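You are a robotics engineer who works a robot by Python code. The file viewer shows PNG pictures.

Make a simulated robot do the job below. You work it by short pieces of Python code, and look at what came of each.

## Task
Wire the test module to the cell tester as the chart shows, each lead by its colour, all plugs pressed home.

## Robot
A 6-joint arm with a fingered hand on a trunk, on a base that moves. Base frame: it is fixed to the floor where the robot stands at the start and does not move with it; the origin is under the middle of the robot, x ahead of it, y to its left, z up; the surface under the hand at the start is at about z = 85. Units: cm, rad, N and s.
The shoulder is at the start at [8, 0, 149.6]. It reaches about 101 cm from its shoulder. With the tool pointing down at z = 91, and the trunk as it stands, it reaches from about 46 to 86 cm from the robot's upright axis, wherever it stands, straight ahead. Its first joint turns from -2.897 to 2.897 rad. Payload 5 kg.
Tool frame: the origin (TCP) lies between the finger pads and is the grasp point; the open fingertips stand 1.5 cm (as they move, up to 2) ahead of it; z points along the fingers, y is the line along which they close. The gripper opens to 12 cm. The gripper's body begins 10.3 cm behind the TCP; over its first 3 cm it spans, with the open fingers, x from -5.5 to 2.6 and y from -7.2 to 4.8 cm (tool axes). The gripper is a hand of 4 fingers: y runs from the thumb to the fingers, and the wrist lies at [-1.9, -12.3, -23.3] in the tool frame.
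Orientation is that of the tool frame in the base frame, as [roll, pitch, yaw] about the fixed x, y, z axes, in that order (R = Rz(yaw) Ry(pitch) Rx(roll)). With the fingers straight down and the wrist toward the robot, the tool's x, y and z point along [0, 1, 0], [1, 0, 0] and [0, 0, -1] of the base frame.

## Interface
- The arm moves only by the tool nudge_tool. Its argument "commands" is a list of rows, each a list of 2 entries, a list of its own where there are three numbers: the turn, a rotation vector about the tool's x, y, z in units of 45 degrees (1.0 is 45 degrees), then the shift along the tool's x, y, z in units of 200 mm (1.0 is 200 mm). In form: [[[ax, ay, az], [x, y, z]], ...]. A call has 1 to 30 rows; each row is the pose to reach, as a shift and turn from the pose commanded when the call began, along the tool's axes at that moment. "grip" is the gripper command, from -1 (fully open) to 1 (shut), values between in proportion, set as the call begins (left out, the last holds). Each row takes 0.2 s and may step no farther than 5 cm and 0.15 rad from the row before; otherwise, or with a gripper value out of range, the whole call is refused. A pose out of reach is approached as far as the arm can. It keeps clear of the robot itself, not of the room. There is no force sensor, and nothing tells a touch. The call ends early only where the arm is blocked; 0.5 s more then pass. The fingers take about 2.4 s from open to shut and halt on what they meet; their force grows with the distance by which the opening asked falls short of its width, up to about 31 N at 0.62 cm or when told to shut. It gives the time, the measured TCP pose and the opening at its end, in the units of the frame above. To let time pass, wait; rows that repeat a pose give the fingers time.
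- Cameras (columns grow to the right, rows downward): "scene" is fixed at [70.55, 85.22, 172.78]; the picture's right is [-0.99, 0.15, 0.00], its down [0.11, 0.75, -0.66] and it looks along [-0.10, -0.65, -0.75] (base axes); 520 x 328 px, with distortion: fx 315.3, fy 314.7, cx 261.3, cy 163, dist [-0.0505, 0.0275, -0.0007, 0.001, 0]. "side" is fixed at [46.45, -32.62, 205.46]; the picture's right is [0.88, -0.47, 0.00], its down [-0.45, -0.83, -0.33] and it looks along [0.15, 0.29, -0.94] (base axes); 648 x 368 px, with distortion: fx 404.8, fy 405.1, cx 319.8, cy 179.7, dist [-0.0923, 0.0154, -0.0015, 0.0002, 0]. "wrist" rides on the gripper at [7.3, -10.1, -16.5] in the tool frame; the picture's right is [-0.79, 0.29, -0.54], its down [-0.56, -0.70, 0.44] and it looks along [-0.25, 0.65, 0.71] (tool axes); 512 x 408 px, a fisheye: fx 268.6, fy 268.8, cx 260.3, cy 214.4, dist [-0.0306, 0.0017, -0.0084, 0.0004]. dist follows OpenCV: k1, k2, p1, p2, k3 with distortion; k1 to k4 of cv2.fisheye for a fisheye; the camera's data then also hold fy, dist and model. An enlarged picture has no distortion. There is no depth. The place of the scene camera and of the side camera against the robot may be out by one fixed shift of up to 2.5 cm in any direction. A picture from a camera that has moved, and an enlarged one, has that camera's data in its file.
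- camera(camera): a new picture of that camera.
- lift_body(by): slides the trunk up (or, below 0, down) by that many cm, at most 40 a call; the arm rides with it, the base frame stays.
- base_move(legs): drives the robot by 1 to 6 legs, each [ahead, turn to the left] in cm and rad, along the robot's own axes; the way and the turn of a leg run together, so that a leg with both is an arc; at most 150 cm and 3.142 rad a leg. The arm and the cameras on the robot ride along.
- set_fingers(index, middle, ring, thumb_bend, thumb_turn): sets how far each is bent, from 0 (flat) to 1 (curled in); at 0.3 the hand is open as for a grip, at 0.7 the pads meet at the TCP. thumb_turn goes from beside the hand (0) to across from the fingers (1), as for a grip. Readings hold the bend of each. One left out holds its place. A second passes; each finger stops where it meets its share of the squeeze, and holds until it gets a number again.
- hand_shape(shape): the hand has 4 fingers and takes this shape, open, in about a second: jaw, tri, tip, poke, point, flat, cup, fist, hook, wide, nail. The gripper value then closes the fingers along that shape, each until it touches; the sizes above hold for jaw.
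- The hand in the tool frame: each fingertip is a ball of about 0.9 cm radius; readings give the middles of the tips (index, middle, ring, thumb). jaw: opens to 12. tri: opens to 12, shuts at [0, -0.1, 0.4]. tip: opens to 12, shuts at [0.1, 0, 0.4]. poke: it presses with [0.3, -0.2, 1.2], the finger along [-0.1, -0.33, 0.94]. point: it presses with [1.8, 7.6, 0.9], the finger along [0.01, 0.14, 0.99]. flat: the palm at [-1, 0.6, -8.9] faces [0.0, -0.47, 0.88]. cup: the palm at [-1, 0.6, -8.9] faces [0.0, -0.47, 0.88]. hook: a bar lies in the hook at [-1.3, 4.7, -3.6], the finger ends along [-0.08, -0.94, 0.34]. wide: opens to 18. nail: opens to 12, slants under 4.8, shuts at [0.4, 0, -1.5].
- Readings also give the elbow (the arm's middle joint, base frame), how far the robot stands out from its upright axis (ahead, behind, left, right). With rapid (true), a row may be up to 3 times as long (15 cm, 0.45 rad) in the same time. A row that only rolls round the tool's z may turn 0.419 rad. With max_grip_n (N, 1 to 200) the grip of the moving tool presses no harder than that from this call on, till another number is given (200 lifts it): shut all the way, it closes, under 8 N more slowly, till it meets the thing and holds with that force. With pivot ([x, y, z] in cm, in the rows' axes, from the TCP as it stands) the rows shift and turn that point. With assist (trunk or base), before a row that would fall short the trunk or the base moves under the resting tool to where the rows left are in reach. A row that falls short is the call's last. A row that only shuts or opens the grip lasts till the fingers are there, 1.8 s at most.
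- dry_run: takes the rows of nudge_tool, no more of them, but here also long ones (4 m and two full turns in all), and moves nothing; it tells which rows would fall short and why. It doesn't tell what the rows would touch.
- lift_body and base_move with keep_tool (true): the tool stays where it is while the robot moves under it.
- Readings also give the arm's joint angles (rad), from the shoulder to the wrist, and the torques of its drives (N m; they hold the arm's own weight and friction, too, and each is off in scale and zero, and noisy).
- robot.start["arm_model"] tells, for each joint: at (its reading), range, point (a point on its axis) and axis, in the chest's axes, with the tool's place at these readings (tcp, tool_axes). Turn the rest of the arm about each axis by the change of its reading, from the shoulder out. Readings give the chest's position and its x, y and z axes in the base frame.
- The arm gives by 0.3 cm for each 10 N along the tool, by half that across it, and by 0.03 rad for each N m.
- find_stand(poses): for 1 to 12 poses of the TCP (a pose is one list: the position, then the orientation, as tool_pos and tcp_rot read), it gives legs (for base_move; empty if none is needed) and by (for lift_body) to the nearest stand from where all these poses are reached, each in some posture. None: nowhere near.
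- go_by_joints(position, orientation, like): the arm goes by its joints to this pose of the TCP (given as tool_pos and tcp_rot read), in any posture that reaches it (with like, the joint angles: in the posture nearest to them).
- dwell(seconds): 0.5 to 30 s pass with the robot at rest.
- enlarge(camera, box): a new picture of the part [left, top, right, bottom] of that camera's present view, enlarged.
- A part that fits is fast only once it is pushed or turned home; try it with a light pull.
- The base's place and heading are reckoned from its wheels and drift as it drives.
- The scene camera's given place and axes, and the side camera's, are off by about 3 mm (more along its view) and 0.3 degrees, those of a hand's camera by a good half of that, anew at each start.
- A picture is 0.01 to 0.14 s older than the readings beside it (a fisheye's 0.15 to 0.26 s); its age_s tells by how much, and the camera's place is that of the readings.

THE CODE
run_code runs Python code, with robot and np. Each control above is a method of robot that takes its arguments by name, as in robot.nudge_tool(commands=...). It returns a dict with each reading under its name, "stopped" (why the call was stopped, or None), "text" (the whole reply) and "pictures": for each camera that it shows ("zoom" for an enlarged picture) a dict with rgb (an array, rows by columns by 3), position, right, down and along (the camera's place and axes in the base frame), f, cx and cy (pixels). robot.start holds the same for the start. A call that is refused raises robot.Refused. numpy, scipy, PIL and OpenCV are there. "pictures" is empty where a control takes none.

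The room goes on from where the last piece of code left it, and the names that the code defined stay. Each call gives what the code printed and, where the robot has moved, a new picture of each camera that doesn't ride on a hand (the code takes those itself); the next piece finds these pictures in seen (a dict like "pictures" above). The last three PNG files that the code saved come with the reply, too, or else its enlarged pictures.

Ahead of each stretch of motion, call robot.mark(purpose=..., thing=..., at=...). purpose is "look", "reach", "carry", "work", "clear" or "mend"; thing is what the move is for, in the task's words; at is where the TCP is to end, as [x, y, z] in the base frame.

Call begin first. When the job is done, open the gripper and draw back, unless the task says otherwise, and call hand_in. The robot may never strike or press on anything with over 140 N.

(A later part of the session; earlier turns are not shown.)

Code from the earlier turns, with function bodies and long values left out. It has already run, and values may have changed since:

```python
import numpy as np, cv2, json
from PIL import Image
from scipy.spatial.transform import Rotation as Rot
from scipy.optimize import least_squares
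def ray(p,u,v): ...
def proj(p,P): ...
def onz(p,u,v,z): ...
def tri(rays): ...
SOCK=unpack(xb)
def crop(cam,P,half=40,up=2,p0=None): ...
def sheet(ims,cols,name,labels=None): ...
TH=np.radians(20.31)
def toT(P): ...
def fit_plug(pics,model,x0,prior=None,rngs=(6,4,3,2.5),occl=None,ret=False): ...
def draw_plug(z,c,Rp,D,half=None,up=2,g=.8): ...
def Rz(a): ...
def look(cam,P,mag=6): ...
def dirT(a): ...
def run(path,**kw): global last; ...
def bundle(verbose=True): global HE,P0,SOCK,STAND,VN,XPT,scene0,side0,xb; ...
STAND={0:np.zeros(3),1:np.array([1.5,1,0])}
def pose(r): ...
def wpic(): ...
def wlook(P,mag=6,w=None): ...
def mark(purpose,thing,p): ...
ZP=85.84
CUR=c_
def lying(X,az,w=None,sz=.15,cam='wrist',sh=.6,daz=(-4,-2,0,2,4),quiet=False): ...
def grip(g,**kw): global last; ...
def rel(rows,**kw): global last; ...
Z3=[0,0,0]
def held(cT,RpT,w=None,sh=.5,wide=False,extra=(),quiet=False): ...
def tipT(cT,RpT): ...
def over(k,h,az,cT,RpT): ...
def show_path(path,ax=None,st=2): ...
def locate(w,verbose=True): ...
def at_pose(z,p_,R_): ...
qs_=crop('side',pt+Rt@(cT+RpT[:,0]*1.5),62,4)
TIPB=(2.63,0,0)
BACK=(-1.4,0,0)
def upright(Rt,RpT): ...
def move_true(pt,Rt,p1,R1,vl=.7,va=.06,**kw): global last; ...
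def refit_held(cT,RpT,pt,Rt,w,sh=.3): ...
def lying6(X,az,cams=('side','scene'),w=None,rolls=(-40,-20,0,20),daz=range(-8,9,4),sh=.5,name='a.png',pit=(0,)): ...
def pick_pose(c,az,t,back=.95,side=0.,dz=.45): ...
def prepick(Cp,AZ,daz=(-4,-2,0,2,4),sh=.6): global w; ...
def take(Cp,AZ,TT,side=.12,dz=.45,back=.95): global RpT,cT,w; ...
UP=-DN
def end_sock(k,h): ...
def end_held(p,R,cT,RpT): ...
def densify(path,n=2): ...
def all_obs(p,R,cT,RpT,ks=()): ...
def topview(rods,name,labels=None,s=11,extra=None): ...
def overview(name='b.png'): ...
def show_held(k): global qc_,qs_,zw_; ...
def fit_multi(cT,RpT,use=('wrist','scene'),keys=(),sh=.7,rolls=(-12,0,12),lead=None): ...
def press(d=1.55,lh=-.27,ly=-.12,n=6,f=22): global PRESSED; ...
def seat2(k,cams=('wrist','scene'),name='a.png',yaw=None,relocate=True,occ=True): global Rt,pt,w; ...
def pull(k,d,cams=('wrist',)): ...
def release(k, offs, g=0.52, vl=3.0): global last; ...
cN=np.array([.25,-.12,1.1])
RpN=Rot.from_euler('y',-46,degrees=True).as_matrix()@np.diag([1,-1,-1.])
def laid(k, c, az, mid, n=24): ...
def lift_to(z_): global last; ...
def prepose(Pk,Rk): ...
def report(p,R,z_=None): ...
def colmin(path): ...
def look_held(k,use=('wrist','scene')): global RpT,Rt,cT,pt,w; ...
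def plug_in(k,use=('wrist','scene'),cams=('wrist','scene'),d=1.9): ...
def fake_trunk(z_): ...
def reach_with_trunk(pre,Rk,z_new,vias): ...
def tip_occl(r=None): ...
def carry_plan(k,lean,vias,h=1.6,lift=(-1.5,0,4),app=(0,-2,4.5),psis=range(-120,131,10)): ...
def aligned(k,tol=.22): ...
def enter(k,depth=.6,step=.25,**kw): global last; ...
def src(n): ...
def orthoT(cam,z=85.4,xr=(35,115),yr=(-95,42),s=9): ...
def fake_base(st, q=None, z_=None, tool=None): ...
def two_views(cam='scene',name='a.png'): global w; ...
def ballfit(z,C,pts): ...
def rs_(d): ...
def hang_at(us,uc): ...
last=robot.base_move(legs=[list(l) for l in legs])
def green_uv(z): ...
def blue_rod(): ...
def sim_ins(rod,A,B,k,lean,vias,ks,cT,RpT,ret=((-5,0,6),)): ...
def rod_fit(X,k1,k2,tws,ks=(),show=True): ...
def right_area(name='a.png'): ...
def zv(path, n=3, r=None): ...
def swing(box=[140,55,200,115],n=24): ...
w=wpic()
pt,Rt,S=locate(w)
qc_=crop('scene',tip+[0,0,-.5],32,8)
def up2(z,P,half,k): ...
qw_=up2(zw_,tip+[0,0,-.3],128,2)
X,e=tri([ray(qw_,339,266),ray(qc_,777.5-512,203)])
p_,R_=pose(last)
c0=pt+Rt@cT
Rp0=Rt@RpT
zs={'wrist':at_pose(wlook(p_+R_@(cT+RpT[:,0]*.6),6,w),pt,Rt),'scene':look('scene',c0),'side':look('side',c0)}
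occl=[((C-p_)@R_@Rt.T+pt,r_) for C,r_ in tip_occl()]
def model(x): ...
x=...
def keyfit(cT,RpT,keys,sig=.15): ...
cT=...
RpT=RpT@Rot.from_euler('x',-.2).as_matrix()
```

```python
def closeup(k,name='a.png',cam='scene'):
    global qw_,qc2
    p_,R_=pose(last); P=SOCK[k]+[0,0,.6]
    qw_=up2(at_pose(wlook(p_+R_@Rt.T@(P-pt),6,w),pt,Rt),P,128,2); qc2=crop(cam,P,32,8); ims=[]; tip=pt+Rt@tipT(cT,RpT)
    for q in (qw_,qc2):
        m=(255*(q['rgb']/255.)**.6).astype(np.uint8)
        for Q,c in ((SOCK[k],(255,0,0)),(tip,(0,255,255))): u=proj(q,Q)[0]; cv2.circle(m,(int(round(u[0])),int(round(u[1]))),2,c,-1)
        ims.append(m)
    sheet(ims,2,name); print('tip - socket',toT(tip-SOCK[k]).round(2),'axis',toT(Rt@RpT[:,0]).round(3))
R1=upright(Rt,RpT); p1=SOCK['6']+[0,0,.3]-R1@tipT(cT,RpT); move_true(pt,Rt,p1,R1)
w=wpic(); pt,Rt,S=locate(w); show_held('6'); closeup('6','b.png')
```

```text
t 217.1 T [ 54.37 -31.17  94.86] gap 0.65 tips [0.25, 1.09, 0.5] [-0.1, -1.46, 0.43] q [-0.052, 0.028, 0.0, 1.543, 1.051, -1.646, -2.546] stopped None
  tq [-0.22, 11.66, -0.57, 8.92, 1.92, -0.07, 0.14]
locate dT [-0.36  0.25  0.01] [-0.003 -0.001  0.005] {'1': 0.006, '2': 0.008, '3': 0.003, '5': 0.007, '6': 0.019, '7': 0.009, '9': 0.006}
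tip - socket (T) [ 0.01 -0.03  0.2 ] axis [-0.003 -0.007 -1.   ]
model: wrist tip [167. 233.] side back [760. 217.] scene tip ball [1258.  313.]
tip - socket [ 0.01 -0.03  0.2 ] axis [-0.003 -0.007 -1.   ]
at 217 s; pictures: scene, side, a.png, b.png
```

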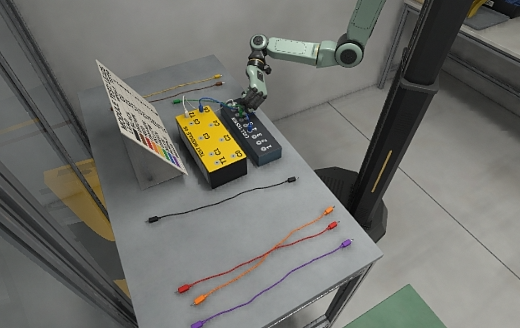

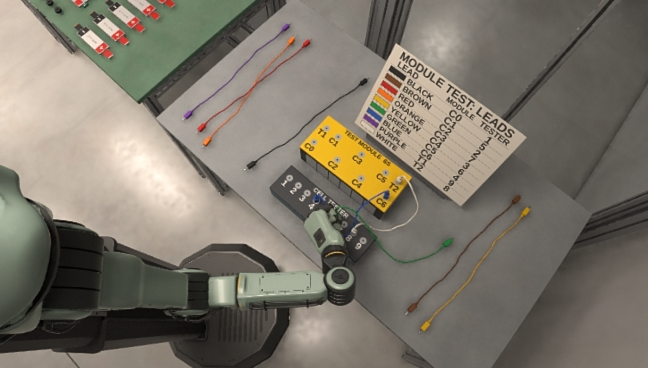

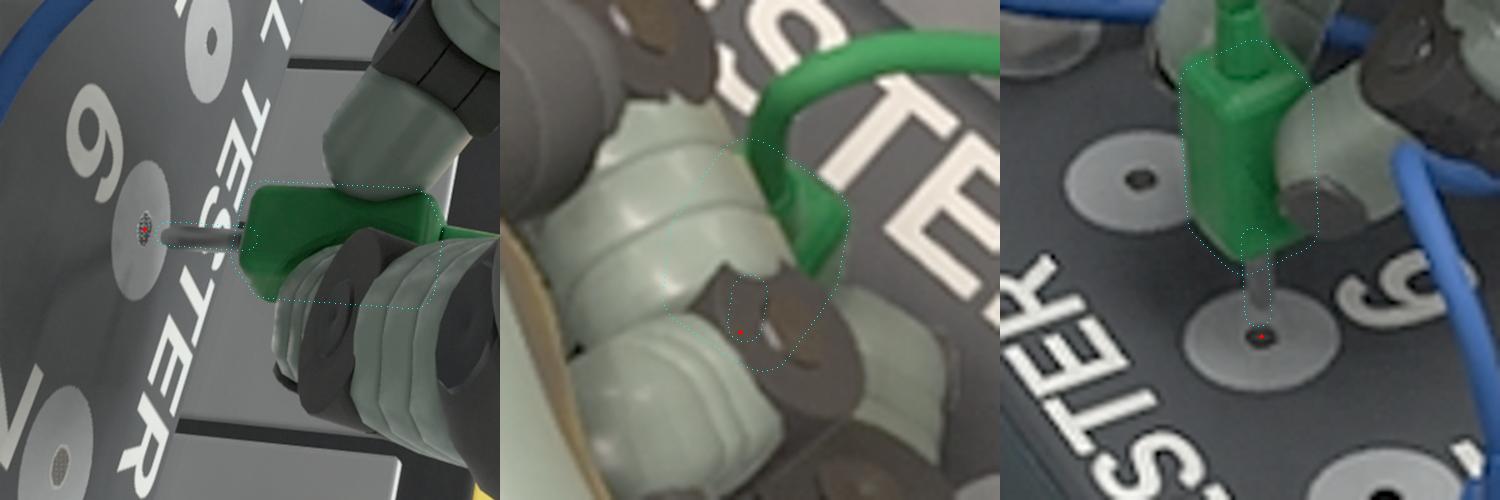

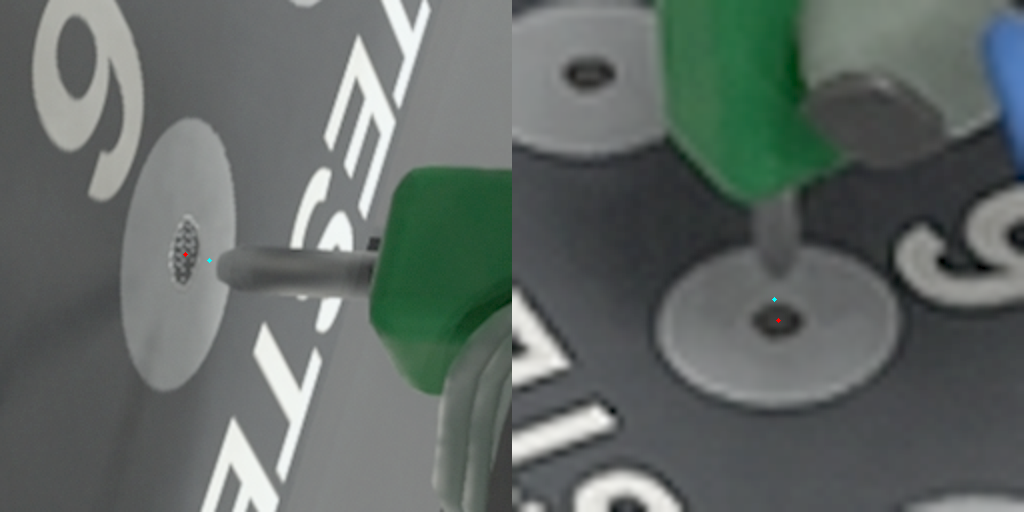

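```python
X,e=tri([ray(qw_,238,270),ray(qc2,777-512,262)]); print(toT(X-SOCK['6']).round(2),e)
def set_tip(X):
    global cT
    cT=Rt.T@(X-pt)-RpT@np.array(TIPB)
set_tip(X); print(cT,toT(pt+Rt@tipT(cT,RpT)-SOCK['6']))
enter('6',.7)
w=wpic(); pt,Rt,S=locate(w); cT,RpT,_=refit_held(cT,RpT,pt,Rt,w); show_held('6'); closeup('6','b.png')
```

```text
[-0.07 -0.14  0.5 ] [np.float64(0.008405626119472077), np.float64(0.008405626119463152)]
[ 0.006 -0.347  1.016] [-0.072 -0.145  0.33 ]
t 219.0 T [ 54.38 -31.02  94.02] gap 0.65 tips [0.25, 1.09, 0.5] [-0.19, -1.55, 0.28] q [-0.051, 0.031, 0.0, 1.508, 1.059, -1.632, -2.574] stopped None
locate dT [-0.4   0.2   0.11] [-0.002 -0.001  0.005] {'1': 0.004, '2': 0.007, '3': 0.006, '5': 0.004, '7': 0.003}
refit c [-0.08 -0.32  0.97] moved [-0.08  0.03 -0.05] pitch 45.4 yaw -7.2 rms 0.58 score 0.80
tip - socket (T) [-0.04 -0.02 -0.31] axis [ 0.009 -0.004 -1.   ]
model: wrist tip [166. 233.] side back [761. 218.] scene tip ball [1259.  316.]
tip - socket [-0.04 -0.02 -0.31] axis [ 0.009 -0.004 -1.   ]
at 219 s; pictures: scene, side, a.png, b.png
```

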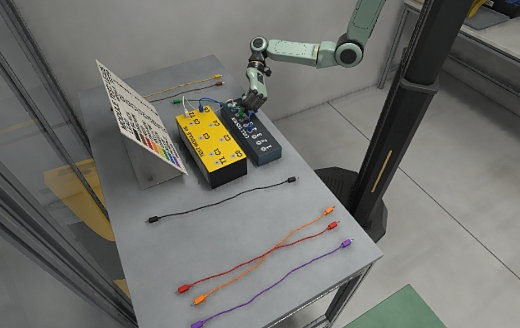

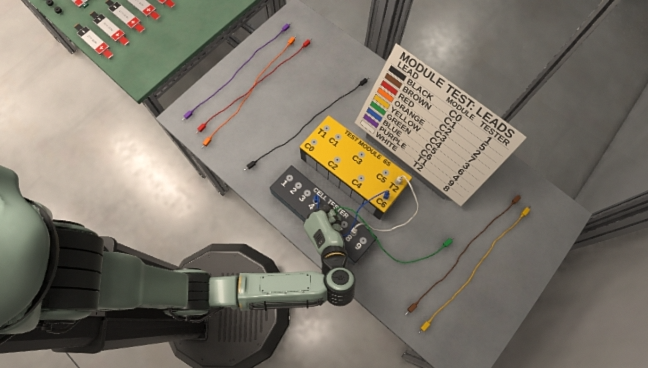

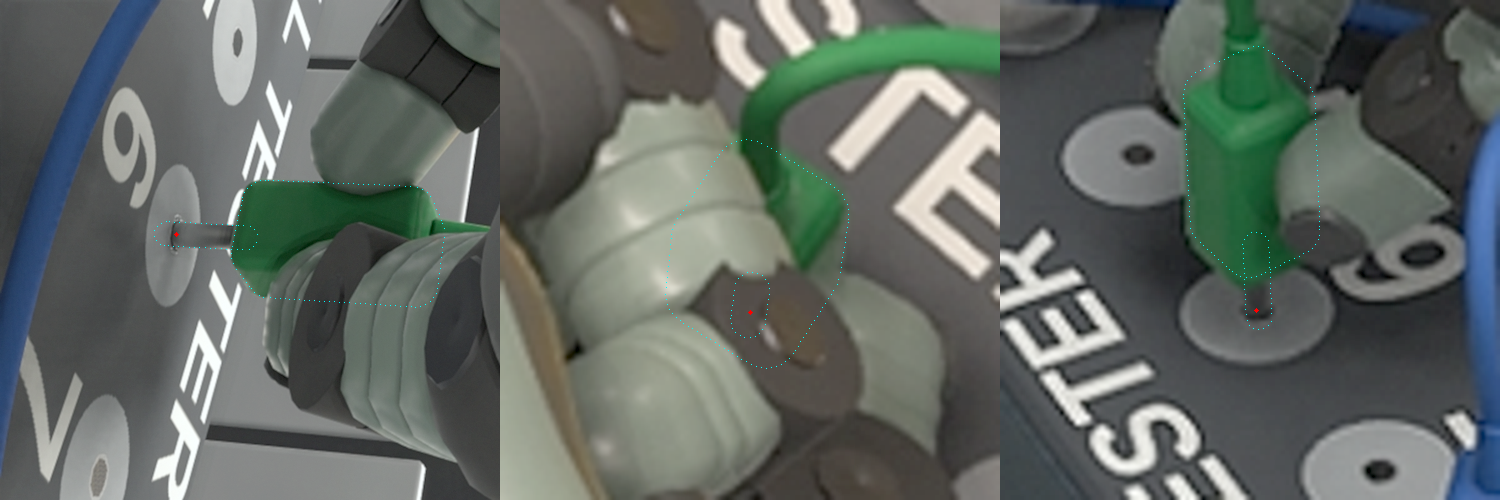

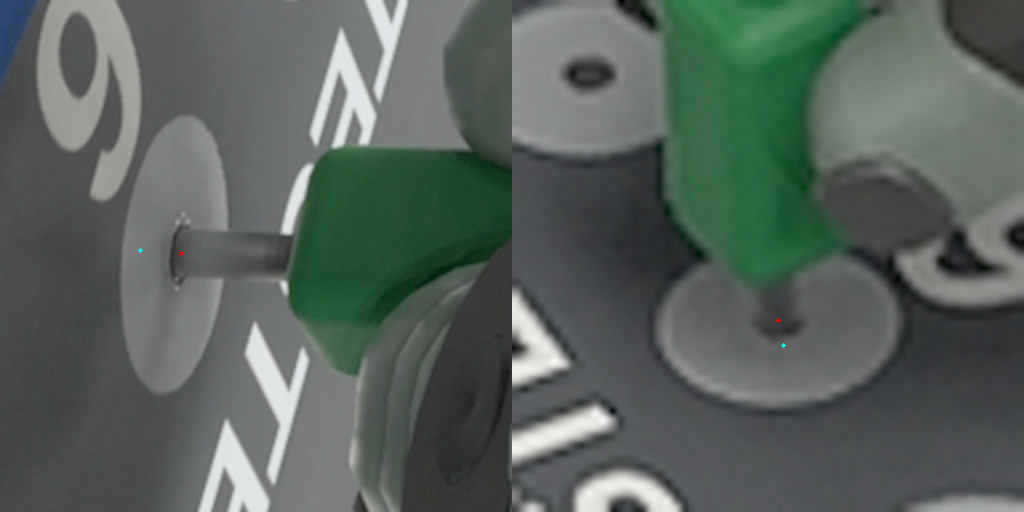

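```python
press(1.9,n=7); g=seat2('6',('wrist','scene')); print(g); closeup('6','b.png')
```

```text
t 220.6 T [ 54.42 -31.    92.56] gap 0.58 tips [0.39, 1.24, 0.46] [-0.5, -1.3, 0.3] q [-0.051, 0.042, 0.0, 1.449, 1.063, -1.611, -2.62] stopped None
  tq [-0.55, 6.66, -0.61, 2.77, -1.54, 0.98, 0.33]
seat 6 wrist gap 0.02 yaw 101 rms 0.90 score 0.97
seat 6 scene gap -0.09 yaw 99 rms 0.74 score 1.00
[np.float64(0.021410777009690588), np.float64(-0.09493433740476621)]
tip - socket [-0.02 -0.08 -1.59] axis [ 0.017 -0.    -1.   ]
at 221 s; pictures: scene, side, a.png, b.png
```

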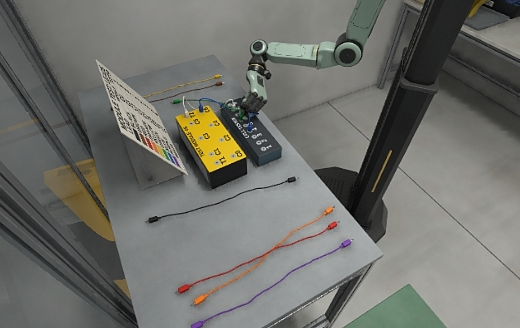

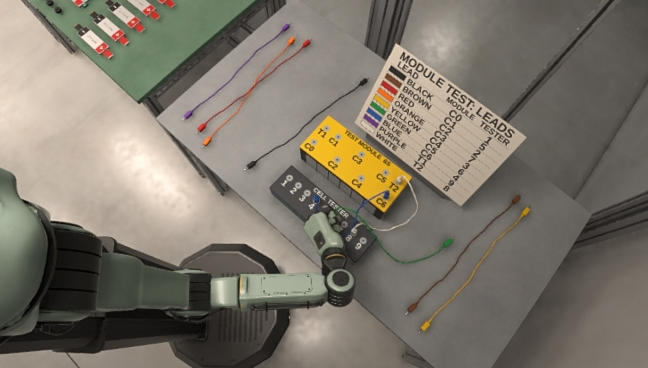

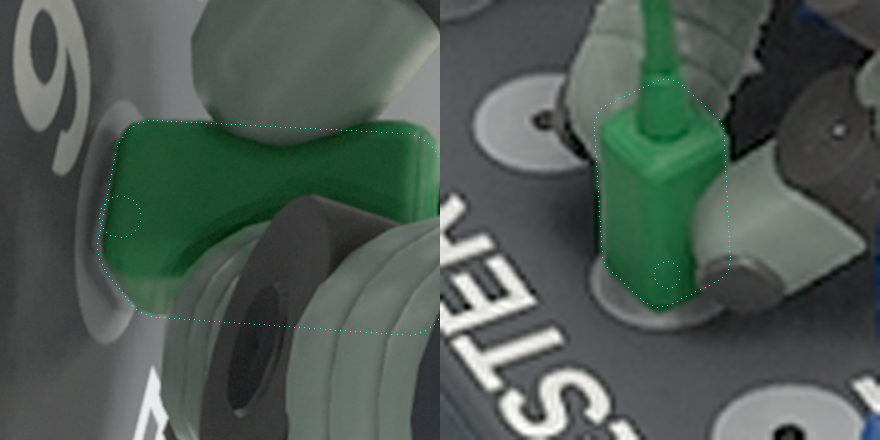

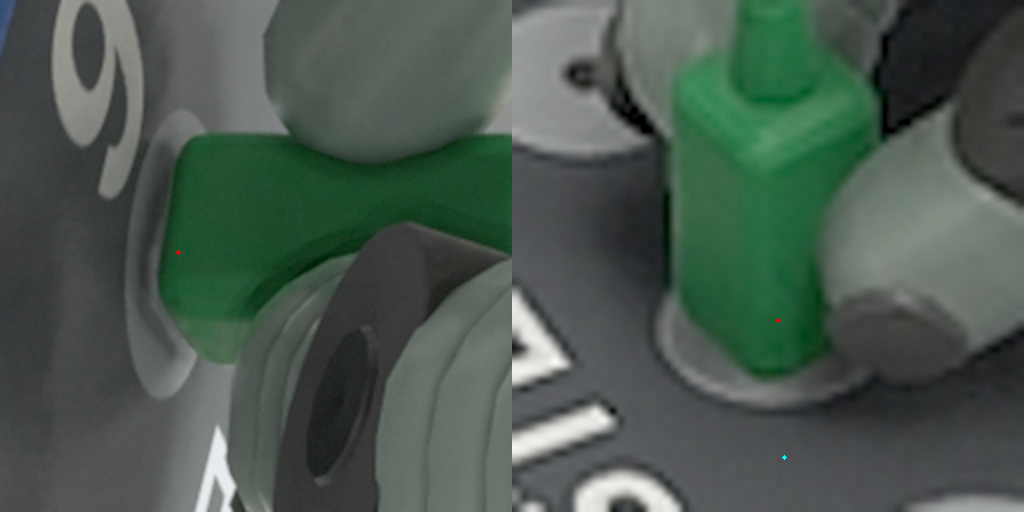

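```python
g=pull('6',1.35,('wrist','scene')); print(g); RS,RC_=right_area('b.png')
```

```text
t 221.7 T [ 54.42 -31.11  93.09] gap 0.38 tips [0.31, 1.1, 0.48] [-0.12, -1.6, 0.38] q [-0.052, 0.033, 0.0, 1.48, 1.054, -1.62, -2.594] stopped None
  tq [-0.66, 14.12, -0.79, 11.5, 3.58, -0.28, 0.06]
seat 6 wrist gap 0.05 yaw 104 rms 0.58 score 0.99
seat 6 scene gap -0.06 yaw 100 rms 0.84 score 0.99
[np.float64(0.04622048820476771), np.float64(-0.061526049310578854)]
at 222 s; pictures: scene, side, a.png, b.png
```

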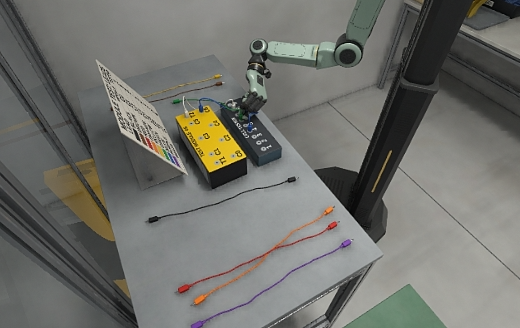

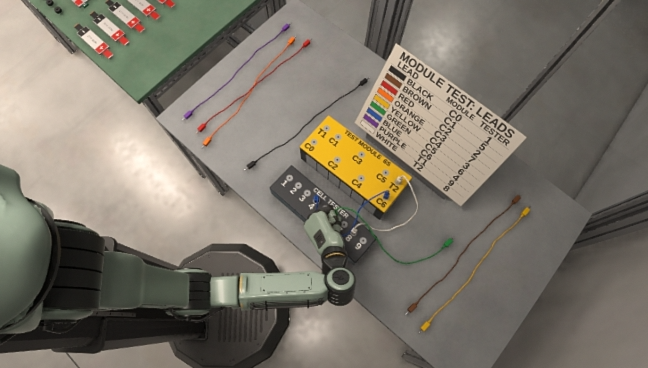

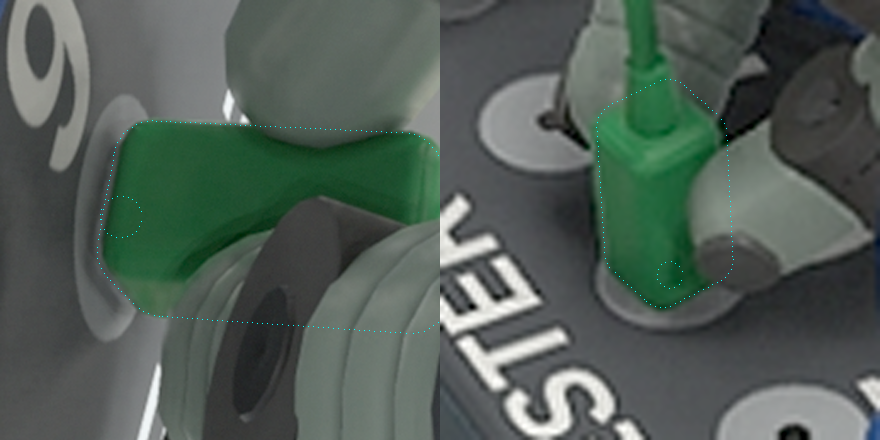

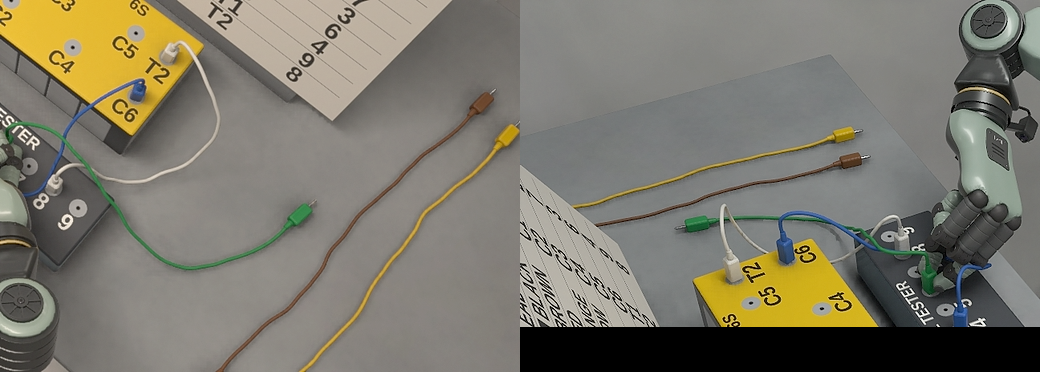

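```python
release('6',[(-4.2,0,4.6),(-4.5,-2,12)])
overview(); g=seat2('6',('side','scene'),occ=False)
Cp,AZ,im=lying(onz(RS,300,214,ZP),-12,cam='side',daz=range(-12,13,4),sz=.05,sh=1.)
```

```text
rows 8 joint margin 0.11 at 7 max dq 0.09 {'table': 7.7, 'mod': 8.8, 'tes': 1.9, 'chart': 28.4, 'arm': 16.8} q end [ 0.07  0.    0.    1.88  1.12 -1.9  -2.33]
t 225.0 T [ 49.92 -33.04 105.24] gap 3.07 tips [0.06, 2.4, 0.42] [0.05, -2.55, 0.34] q [0.068, 0.002, 0.0, 1.874, 1.122, -1.895, -2.328] stopped None
  err [0.   0.07 0.15] [ 0.003 -0.001  0.002]
seat 6 side gap 0.15 yaw 97 rms 0.48 score 0.97
seat 6 scene gap -0.04 yaw 91 rms 0.47 score 1.00
lying T [ 72.41 -61.56  85.83] az -12.0 rms 0.76 score 0.83
at 225 s; pictures: scene, side, b.png, a.png
```

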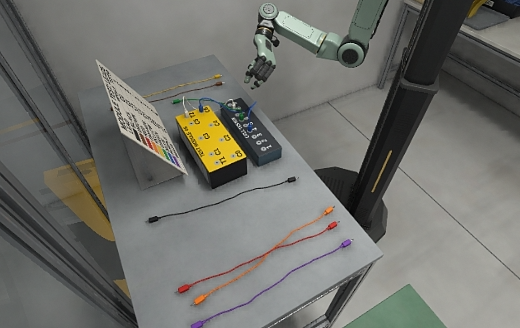

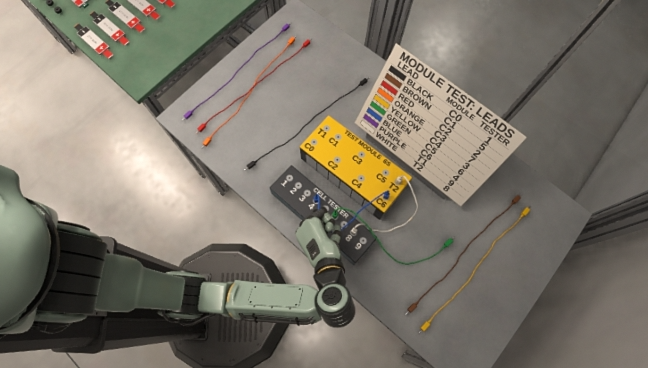

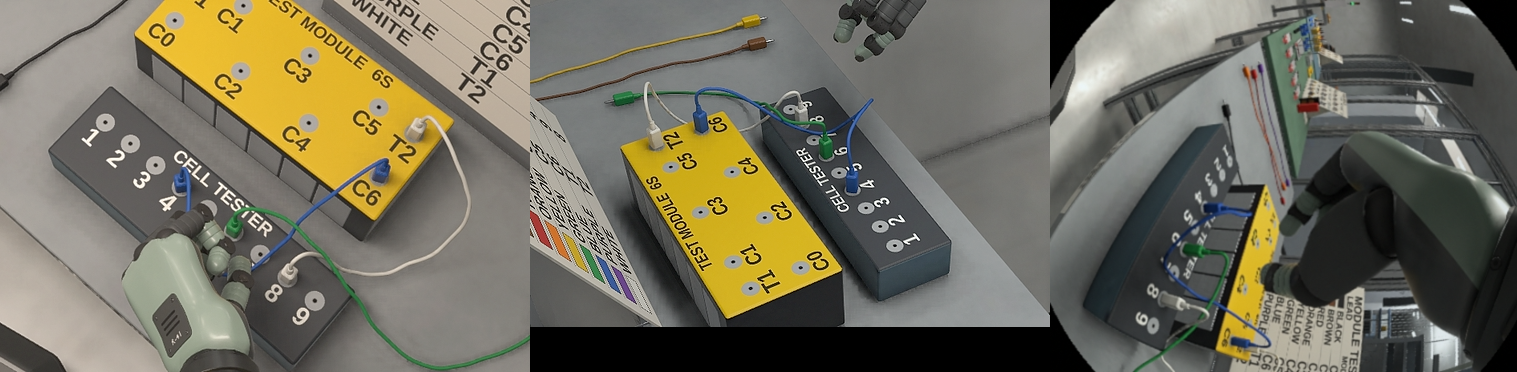

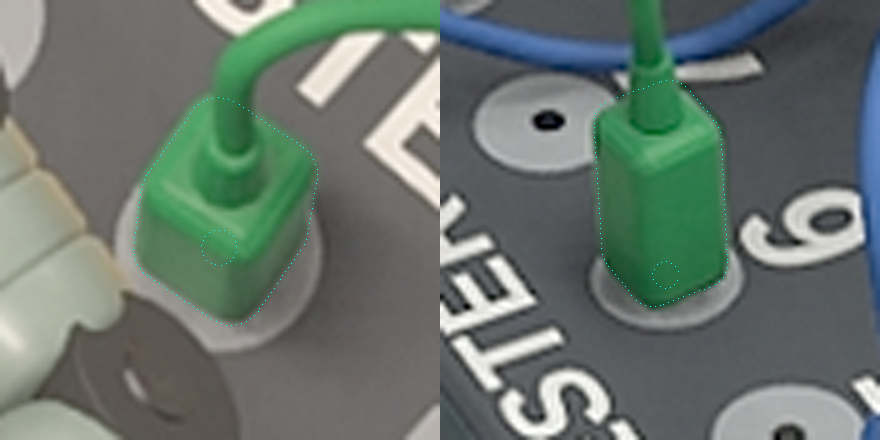

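```python
w=wpic(); pt,Rt,S=locate(w)
def fold_in():
    # put the last located offset into the stand, so that plain readings are right again
    global STAND
    p_,R_=pose(last); a=Rot.from_matrix(Rt@R_.T).as_rotvec()[2]; o=STAND[CUR]
    STAND[CUR]=np.r_[(Rz(a)@(np.r_[o[:2],0]-p_*[1,1,0])+pt)[:2],o[2]+a]
fold_in(); w=wpic(); pt,Rt,S=locate(w)
x=lying6(Cp,AZ,cams=('side','scene'),rolls=(-30,-15,0,15,30),daz=(-4,0,4)); Cp=x[:3]; AZ=np.degrees(x[3]-TH)
Pk,Rk=pick_pose(Cp,AZ,46); pre=prepose(Pk,Rk)
for z_ in (152,148,144,140,136): print(z_,report(Pk,Rk,z_))
for z_ in (144,140): print(z_,report(*over('C5',-1.4,100,cN,RpN),z_)); print(report(*pick_pose(XPT['orange_n'],188,46),z_))
```

```text
locate dT [-0.28  0.26  0.11] [-0.001  0.001  0.005] {'C4': 0.007, '7': 0.006, '9': 0.006}
locate dT [-0.01  0.01  0.1 ] [-0.  0. -0.] {'C4': 0.001, '7': 0.002, '9': 0.002}
  T [ 72.4  -61.56  85.82] az -9.3 pitch -0.2 roll -1.9 rms 0.58 sc 0.82
  T [ 72.41 -61.57  85.81] az -11.6 pitch 1.0 roll -1.5 rms 0.66 sc 0.83
  T [ 72.41 -61.57  85.81] az -11.6 pitch 1.1 roll -1.5 rms 0.67 sc 0.84
152 q [-0.26  0.5   0.    0.67 -1.   -0.39  2.23] m 0.21 col 14.3 {'table': 0.7, 'mod': 6.5, 'tes': 5.1, 'chart': 10.7, 'arm': 5.9}{'blue': 7.2, 'white': 4.7}
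148 q [-0.26  0.42  0.    0.92 -0.71 -0.51  1.91] m 0.46 col 13.5 {'table': 0.7, 'mod': 6.5, 'tes': 5.1, 'chart': 10.7, 'arm': 5.9}{'blue': 7.2, 'white': 4.7}
144 q [-0.26  0.39  0.    1.1  -0.58 -0.62  1.75] m 0.64 col 13.1 {'table': 0.7, 'mod': 6.5, 'tes': 5.1, 'chart': 10.7, 'arm': 5.9}{'blue': 7.2, 'white': 4.7}
140 q [-0.26  0.37  0.    1.24 -0.49 -0.73  1.65] m 0.79 col 12.9 {'table': 0.7, 'mod': 6.5, 'tes': 5.1, 'chart': 10.7, 'arm': 5.2}{'blue': 7.2, 'white': 4.7}
136 q [-0.26  0.37  0.    1.36 -0.44 -0.84  1.58] m 0.90 col 12.9 {'table': 0.7, 'mod': 6.5, 'tes': 5.1, 'chart': 10.7, 'arm': 4.1}{'blue': 7.2, 'white': 4.7}
144 q [-0.76  0.27  0.    1.69 -0.45 -1.11 -0.5 ] m 0.88 col 10.5 {'table': 11.5, 'mod': 1.8, 'tes': 11.6, 'chart': 8.4, 'arm': 13.6}{'blue': 5.5, 'white': 4.3}
q [-1.26  0.81  0.    0.33  0.84 -1.69 -1.15] m -0.13 col 10.2 {'table': 0.7, 'mod': 13.5, 'tes': 18.3, 'chart': 25.3, 'arm': 11.6}{'blue': 30.1, 'white': 42.3}
140 q [-0.76  0.31  0.    1.76 -0.43 -1.21 -0.55] m 0.80 col 10.8 {'table': 11.5, 'mod': 1.8, 'tes': 11.6, 'chart': 8.4, 'arm': 11.3}{'blue': 5.5, 'white': 4.3}
q [-1.26  0.68  0.    0.71  0.88 -1.85 -0.95] m 0.15 col 9.9 {'table': 0.7, 'mod': 13.5, 'tes': 18.3, 'chart': 25.3, 'arm': 11.5}{'blue': 30.1, 'white': 42.3}
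at 225 s; pictures: a.png
```

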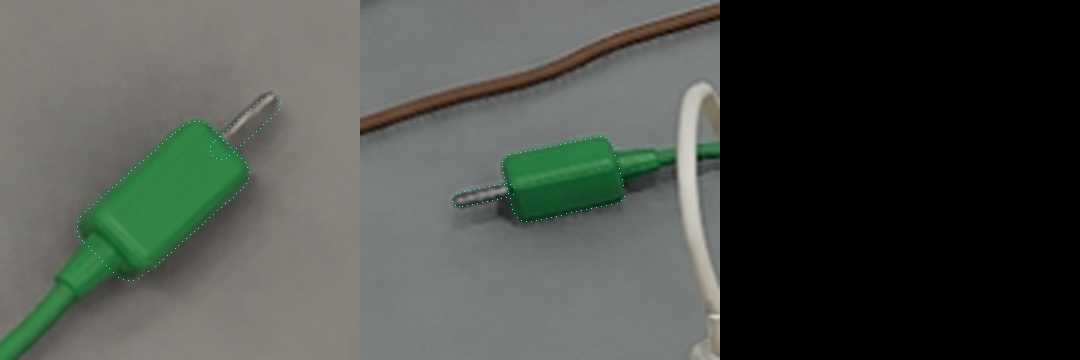

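```python
ZN=140.
path=reach_with_trunk(pre,Rk,ZN,[(60,-48,110)]); show_path(path,None,3)
```

```text
via 19.7 psi -20 th 10 ph -15 m 0.65 [-0.06  0.15  0.    1.91  0.46 -1.26 -0.3 ]
rows 28 joint margin 0.12 at 0 max dq 0.20 {'table': 18.9, 'mod': 13.1, 'tes': 13.4, 'chart': 18.0, 'arm': 22.3} q end [-0.25  0.33  0.    1.38 -0.44 -0.81  1.57]
  cord blue [3, 3, 3, 4, 5, 6, 7, 8, 9, 9, 9, 10, 10, 11, 12, 13, 14, 15, 15, 16, 17, 17, 18, 19, 18, 16, 15, 15]
col 8.3
   [ 49.8 -33.1 105.2]  z [ 0.69  0.08 -0.72]
   [ 51.2 -35.8 105. ]  z [ 0.55 -0.03 -0.84]
   [ 52.8 -38.7 105.2]  z [ 0.39 -0.07 -0.92]
   [ 54.7 -41.6 106. ]  z [ 0.27 -0.05 -0.96]
   [ 57.1 -44.6 107.5]  z [ 0.24  0.01 -0.97]
   [ 59.9 -47.9 109.9]  z [ 0.3   0.07 -0.95]
   [ 62.8 -51.6 111.7]  z [ 0.42  0.09 -0.9 ]
   [ 65.6 -55.5 111. ]  z [ 0.55  0.07 -0.83]
   [ 68.3 -59.4 107.6]  z [ 0.66 -0.02 -0.75]
   [ 69.9 -61.2 104.5]  z [ 0.71 -0.12 -0.69]
   [ 69.9 -61.2 104.5]  z [ 0.71 -0.12 -0.69]
at 225 s; pictures: none, as the robot has not moved
```

```python
mark('reach','free green plug',Pk); run(path,grip=.54)
if not last['stopped']: lift_to(ZN)
Cp0=Cp.copy(); Cp,AZ=prepick(Cp,AZ); print(last['joint torques']); RS,RC_=right_area('b.png')
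```

```text
t 230.9 T [ 69.8  -61.22 104.4 ] gap 2.59 tips [0.13, 2.3, 0.52] [-0.02, -2.45, 0.4] q [-0.248, 0.333, 0.0, 1.374, -0.447, -0.806, 1.583] stopped None
  err [-0.1  -0.07 -0.09] [-0.004 -0.003 -0.003]
t 233.2 T [ 70.03 -61.24  88.9 ] gap 2.59 tips [0.13, 2.3, 0.52] [-0.02, -2.45, 0.4] q [-0.25, 0.333, 0.0, 1.367, -0.45, -0.801, 1.585] stopped None
lying T [ 72.77 -61.26  85.72] az -8.4 rms 0.35 score 0.80
[0.11, 19.96, -0.73, 11.13, -0.51, 1.61, 0.1]
at 233 s; pictures: scene, side, a.png, b.png
```

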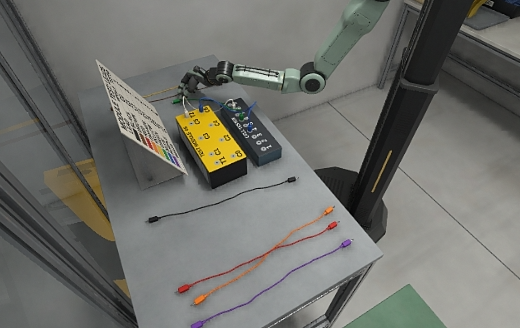

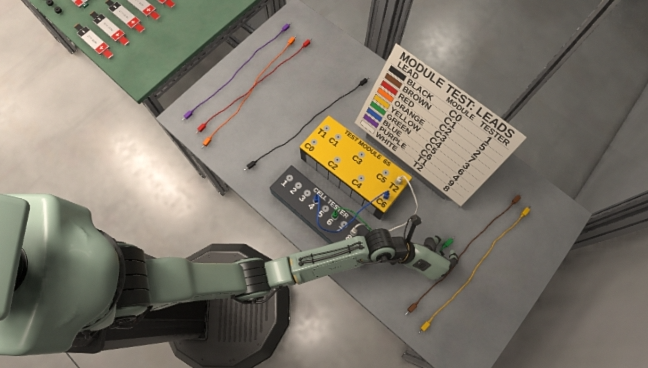

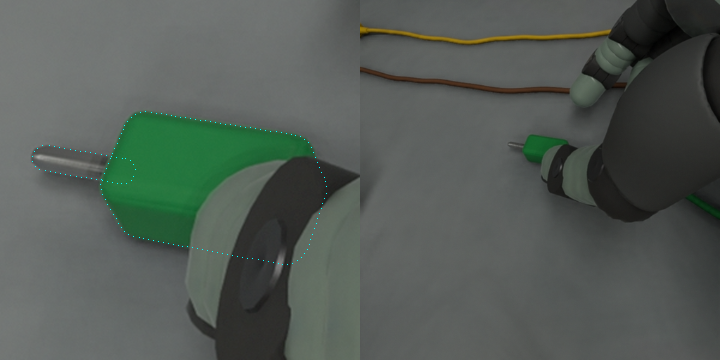

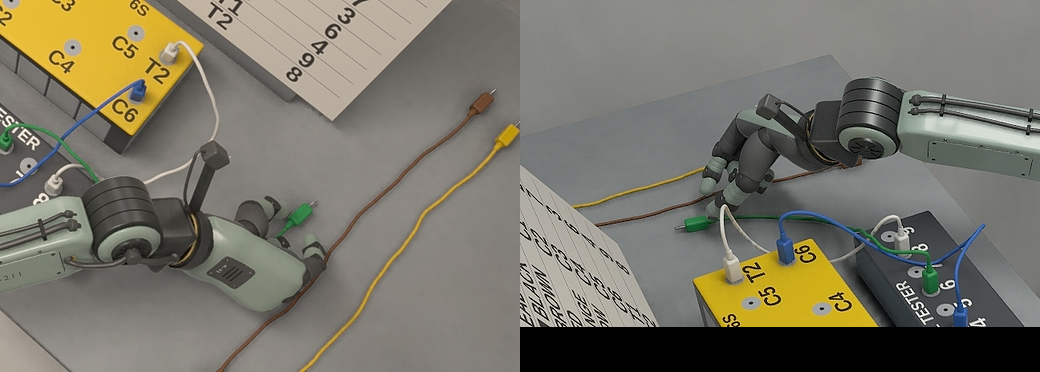

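```python
def on_table(Cp):
    o=w['position']; return o+(Cp-o)*(ZP-o[2])/(Cp[2]-o[2])
Cp=on_table(Cp); print(toT(Cp)); take(Cp,AZ,46,dz=.42,back=.75); print(last['joint torques'])
def grip_info(): print('tips in plug frame',((np.array(last['fingertips'])[[0,3]]-cT)@RpT).round(2).tolist())
grip_info()
```

```text
[ 72.725 -61.195  85.84 ]
t 234.5 T [ 71.89 -61.1   86.27] gap 2.59 tips [0.13, 2.3, 0.52] [0.13, -2.38, 0.38] q [-0.262, 0.379, 0.0, 1.225, -0.482, -0.712, 1.644] stopped None
  err [-0.08  0.11  0.01] [ 0.007 -0.008 -0.001]
t 235.2 T [ 71.92 -61.07  86.27] gap 0.66 tips [0.18, 1.25, 0.59] [0.22, -1.66, 0.4] q [-0.262, 0.379, 0.0, 1.225, -0.48, -0.712, 1.644] stopped None
held c [ 0.01 -0.06  0.82] pitch 45.9 yaw -0.7 roll -4.0 rms 0.35 score 0.74
[0.77, 18.67, -0.72, 9.66, -0.43, 0.78, -0.12]
tips in plug frame [[-0.06, -1.33, 0.19], [-0.14, 1.56, 0.56]]
at 235 s; pictures: scene, side, a.png
```

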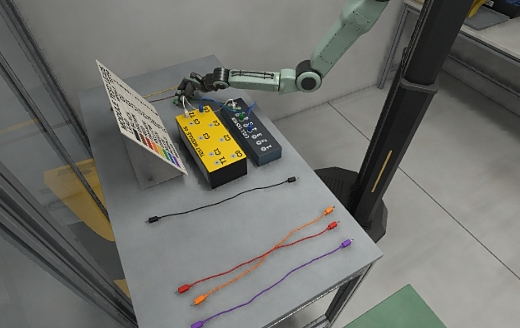

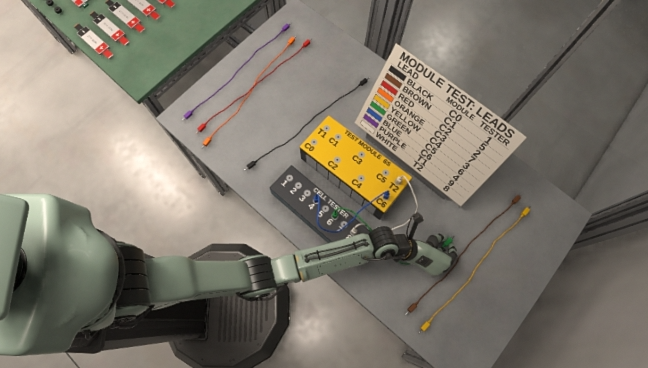

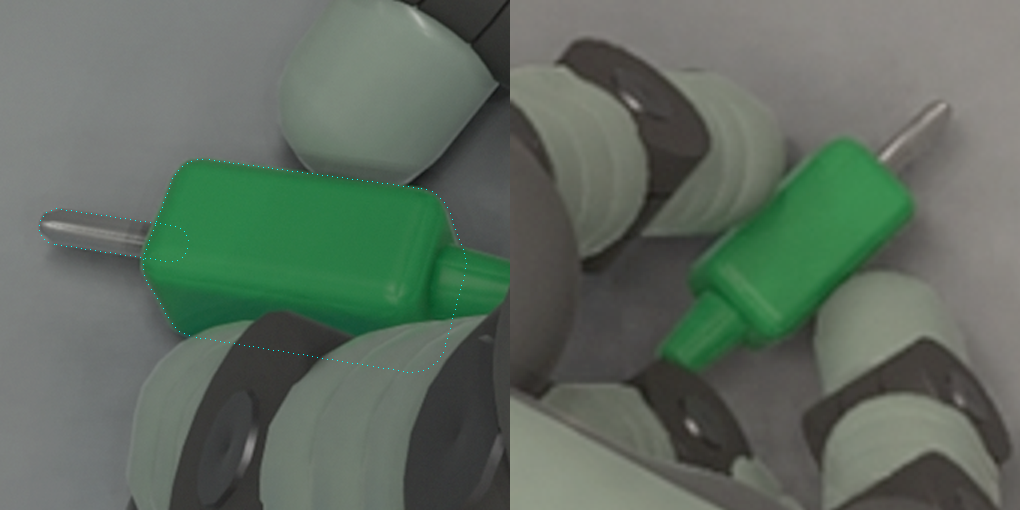

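```python
p_,R_=pose(last); b_=-dirT(AZ)
mark('reach','free green plug, pinch nearer its back',p_+b_*.5)
rel([(Z3,R_.T@(UP*h+b_*a)) for h,a in ((.2,0),(.28,.05),(.25,.35),(.06,.5))],grip=.6,max_grip_n=8)
grip(1,max_grip_n=10); print(last['joint torques'])
w=wpic(); cT,RpT,im=held(cT+RpT[:,0]*.5,RpT,w); grip_info()
q=crop('side',pose(last)[0],64,4); sheet([im,(255*(q['rgb'][:510,:510]/255.)**.7).astype(np.uint8)],2,'a.png')
```

```text
t 236.5 T [ 71.4  -61.05  86.39] gap 2.84 tips [0.13, 2.07, 0.5] [0.17, -2.52, 0.3] q [-0.257, 0.365, 0.0, 1.248, -0.475, -0.719, 1.634] stopped None
  tq [0.45, 18.49, -0.41, 9.24, -0.39, 0.89, -0.06]
t 237.6 T [ 71.3  -61.01  86.34] gap 2.03 tips [0.15, 1.24, 0.31] [0.21, -1.62, 0.21] q [-0.257, 0.365, 0.0, 1.246, -0.476, -0.719, 1.635] stopped None
[0.43, 19.14, -0.47, 9.85, -0.46, 1.04, 0.0]
held c [ 0.51 -0.17  1.3 ] pitch 45.9 yaw -2.3 roll -1.9 rms 0.33 score 0.78
tips in plug frame [[-1.01, -1.39, 0.39], [-0.93, 1.47, 0.59]]
at 238 s; pictures: scene, side, a.png
```

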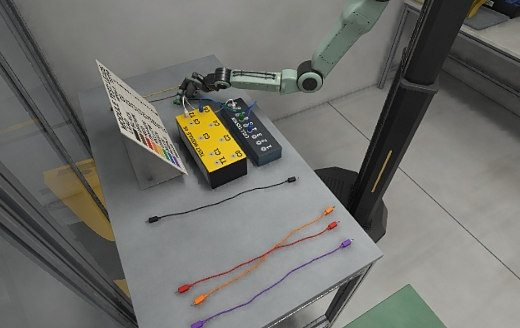

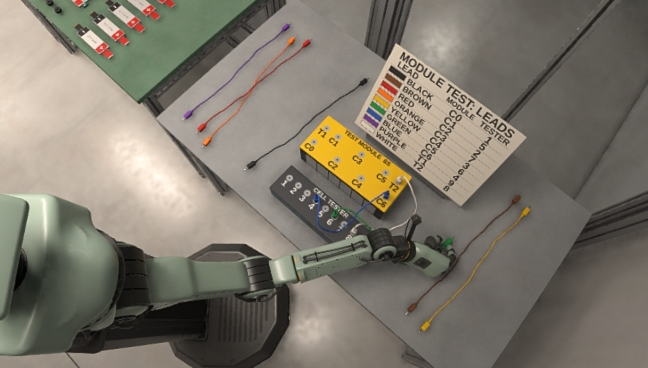

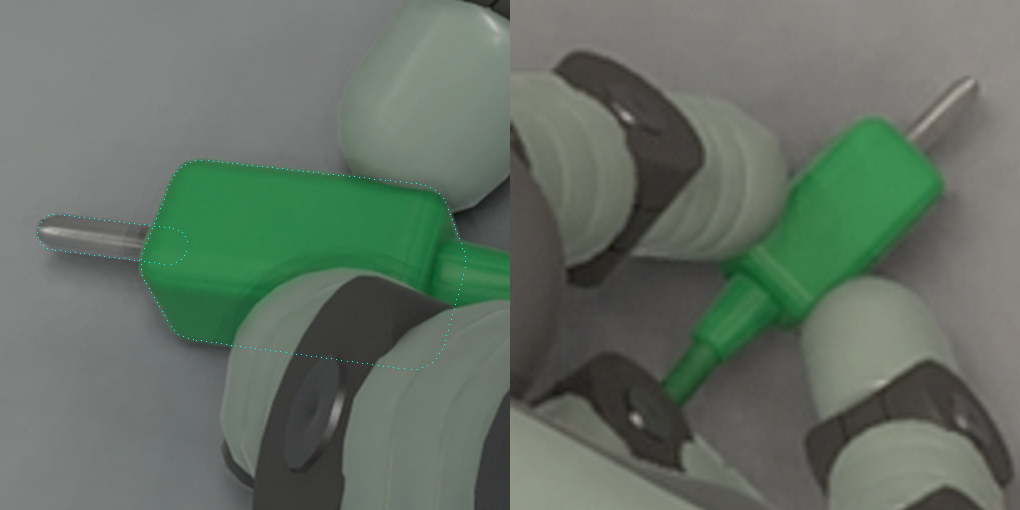

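```python
path,pe=carry_plan('C5',100,[(70,-55,101),(71,-44,110)],app=(0,-1.5,6))
# cord check
rod,h=laid('6',toT(Cp)[:2],AZ,(55,-52,87)); A=end_sock('6',h); out=[rod.X.copy()]
P_=densify([pose(last)]+path,3)
for i,(p,R) in enumerate(P_):
    rod.step(A,end_held(p,R,cT,RpT),all_obs(p,R,cT,RpT,['C6','T2','8']),outer=1)
    if i in (len(P_)//3,2*len(P_)//3,len(P_)-1): out.append(rod.X.copy())
topview(out,'a.png');
```

```text
via 5.9 psi -70 th 20 ph -15 m 0.76 [-0.35  0.39  0.    1.73 -0.4  -1.25  0.86]
  via 2.8 psi -40 th -10 ph -15 m 0.43 [-0.55  0.51  0.    1.91 -0.42 -1.57  0.13]
rows 23 joint margin 0.43 at 12 max dq 0.14 {'table': 1.7, 'mod': 5.3, 'tes': 5.9, 'chart': 10.1, 'arm': 5.9} q end [-0.76  0.32  0.    1.83 -0.41 -1.24 -0.57]
   [ 70.9 -61.1  87.3] [ 0.99 -0.11  0.01] z [ 0.72 -0.1  -0.69]
   [ 69.5 -59.5  95.9] [ 0.99 -0.01 -0.16] z [ 0.6  -0.12 -0.79]
   [ 70.  -54.9 101.1] [ 0.89  0.17 -0.43] z [ 0.39 -0.13 -0.91]
   [ 70.5 -48.8 107.5] [ 0.69  0.3  -0.66] z [ 0.21 -0.19 -0.96]
   [ 71.1 -43.6 110. ] [ 0.45  0.33 -0.83] z [ 0.08 -0.31 -0.95]
   [ 71.9 -40.6 109.2] [ 0.2   0.26 -0.94] z [ 0.03 -0.47 -0.88]
   [ 73.1 -37.4 107.8] [ 0.02  0.08 -1.  ] z [ 0.08 -0.64 -0.77]
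   [ 74.  -33.8 101.5] [-0. -0. -1.] z [ 0.15 -0.68 -0.72]
   [ 73.9 -33.6 100.5] [ 0. -0. -1.] z [ 0.15 -0.68 -0.72]
col 11.0
q [-0.76  0.29  0.    1.78 -0.43 -1.17 -0.53] m 0.79 col 10.7 {'table': 11.9, 'mod': 2.3, 'tes': 11.4, 'chart': 8.6, 'arm': 11.6}{'blue': 5.4, 'white': 4.2}
at 238 s; pictures: a.png
```

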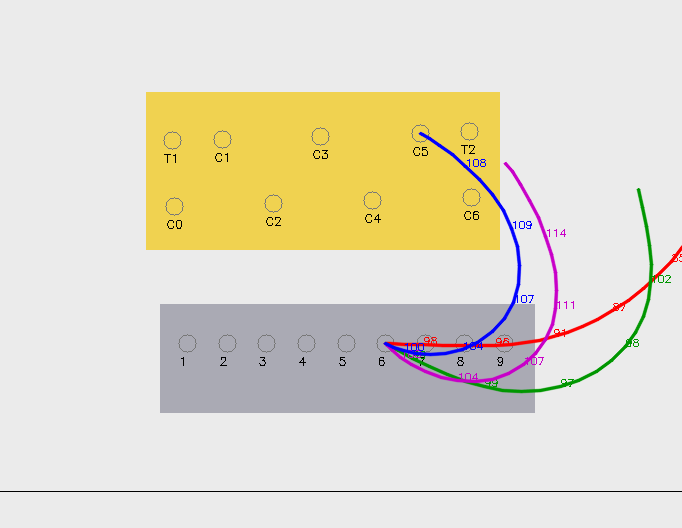

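```python
mark('carry','green plug to module socket C5',pe); run(path,grip=1,max_grip_n=15)
look_held('C5',('wrist','side')); overview()
```

```text
t 242.6 T [ 74.1  -33.63 100.19] gap 1.17 tips [0.22, 1.38, 0.41] [0.18, -1.65, 0.44] q [-0.759, 0.321, 0.0, 1.817, -0.414, -1.236, -0.565] stopped None
  err [ 0.18  0.01 -0.29] [-0.     0.002  0.002]
locate dT [-0.12 -0.42  0.35] [-0.001  0.001  0.   ] {'C1': 0.058, 'C2': 0.017, 'C3': 0.005, 'C4': 0.007, 'C5': 0.01}
refit c [ 0.6  -0.21  1.36] moved [ 0.09 -0.04  0.06] pitch 44.2 yaw 0.5 rms 0.68 score 0.94
multi c [ 0.62 -0.27  1.25] pitch 44.2 yaw 0.9 roll -2.8 rms 0.68 key err []
tip - socket (T) [ 0.06 -0.22  1.62] axis [ 0.044  0.038 -0.998]
model: wrist tip [174. 220.] side back [778. 210.] scene tip ball [1271.  315.]
at 243 s; pictures: scene, side, a.png, b.png
```

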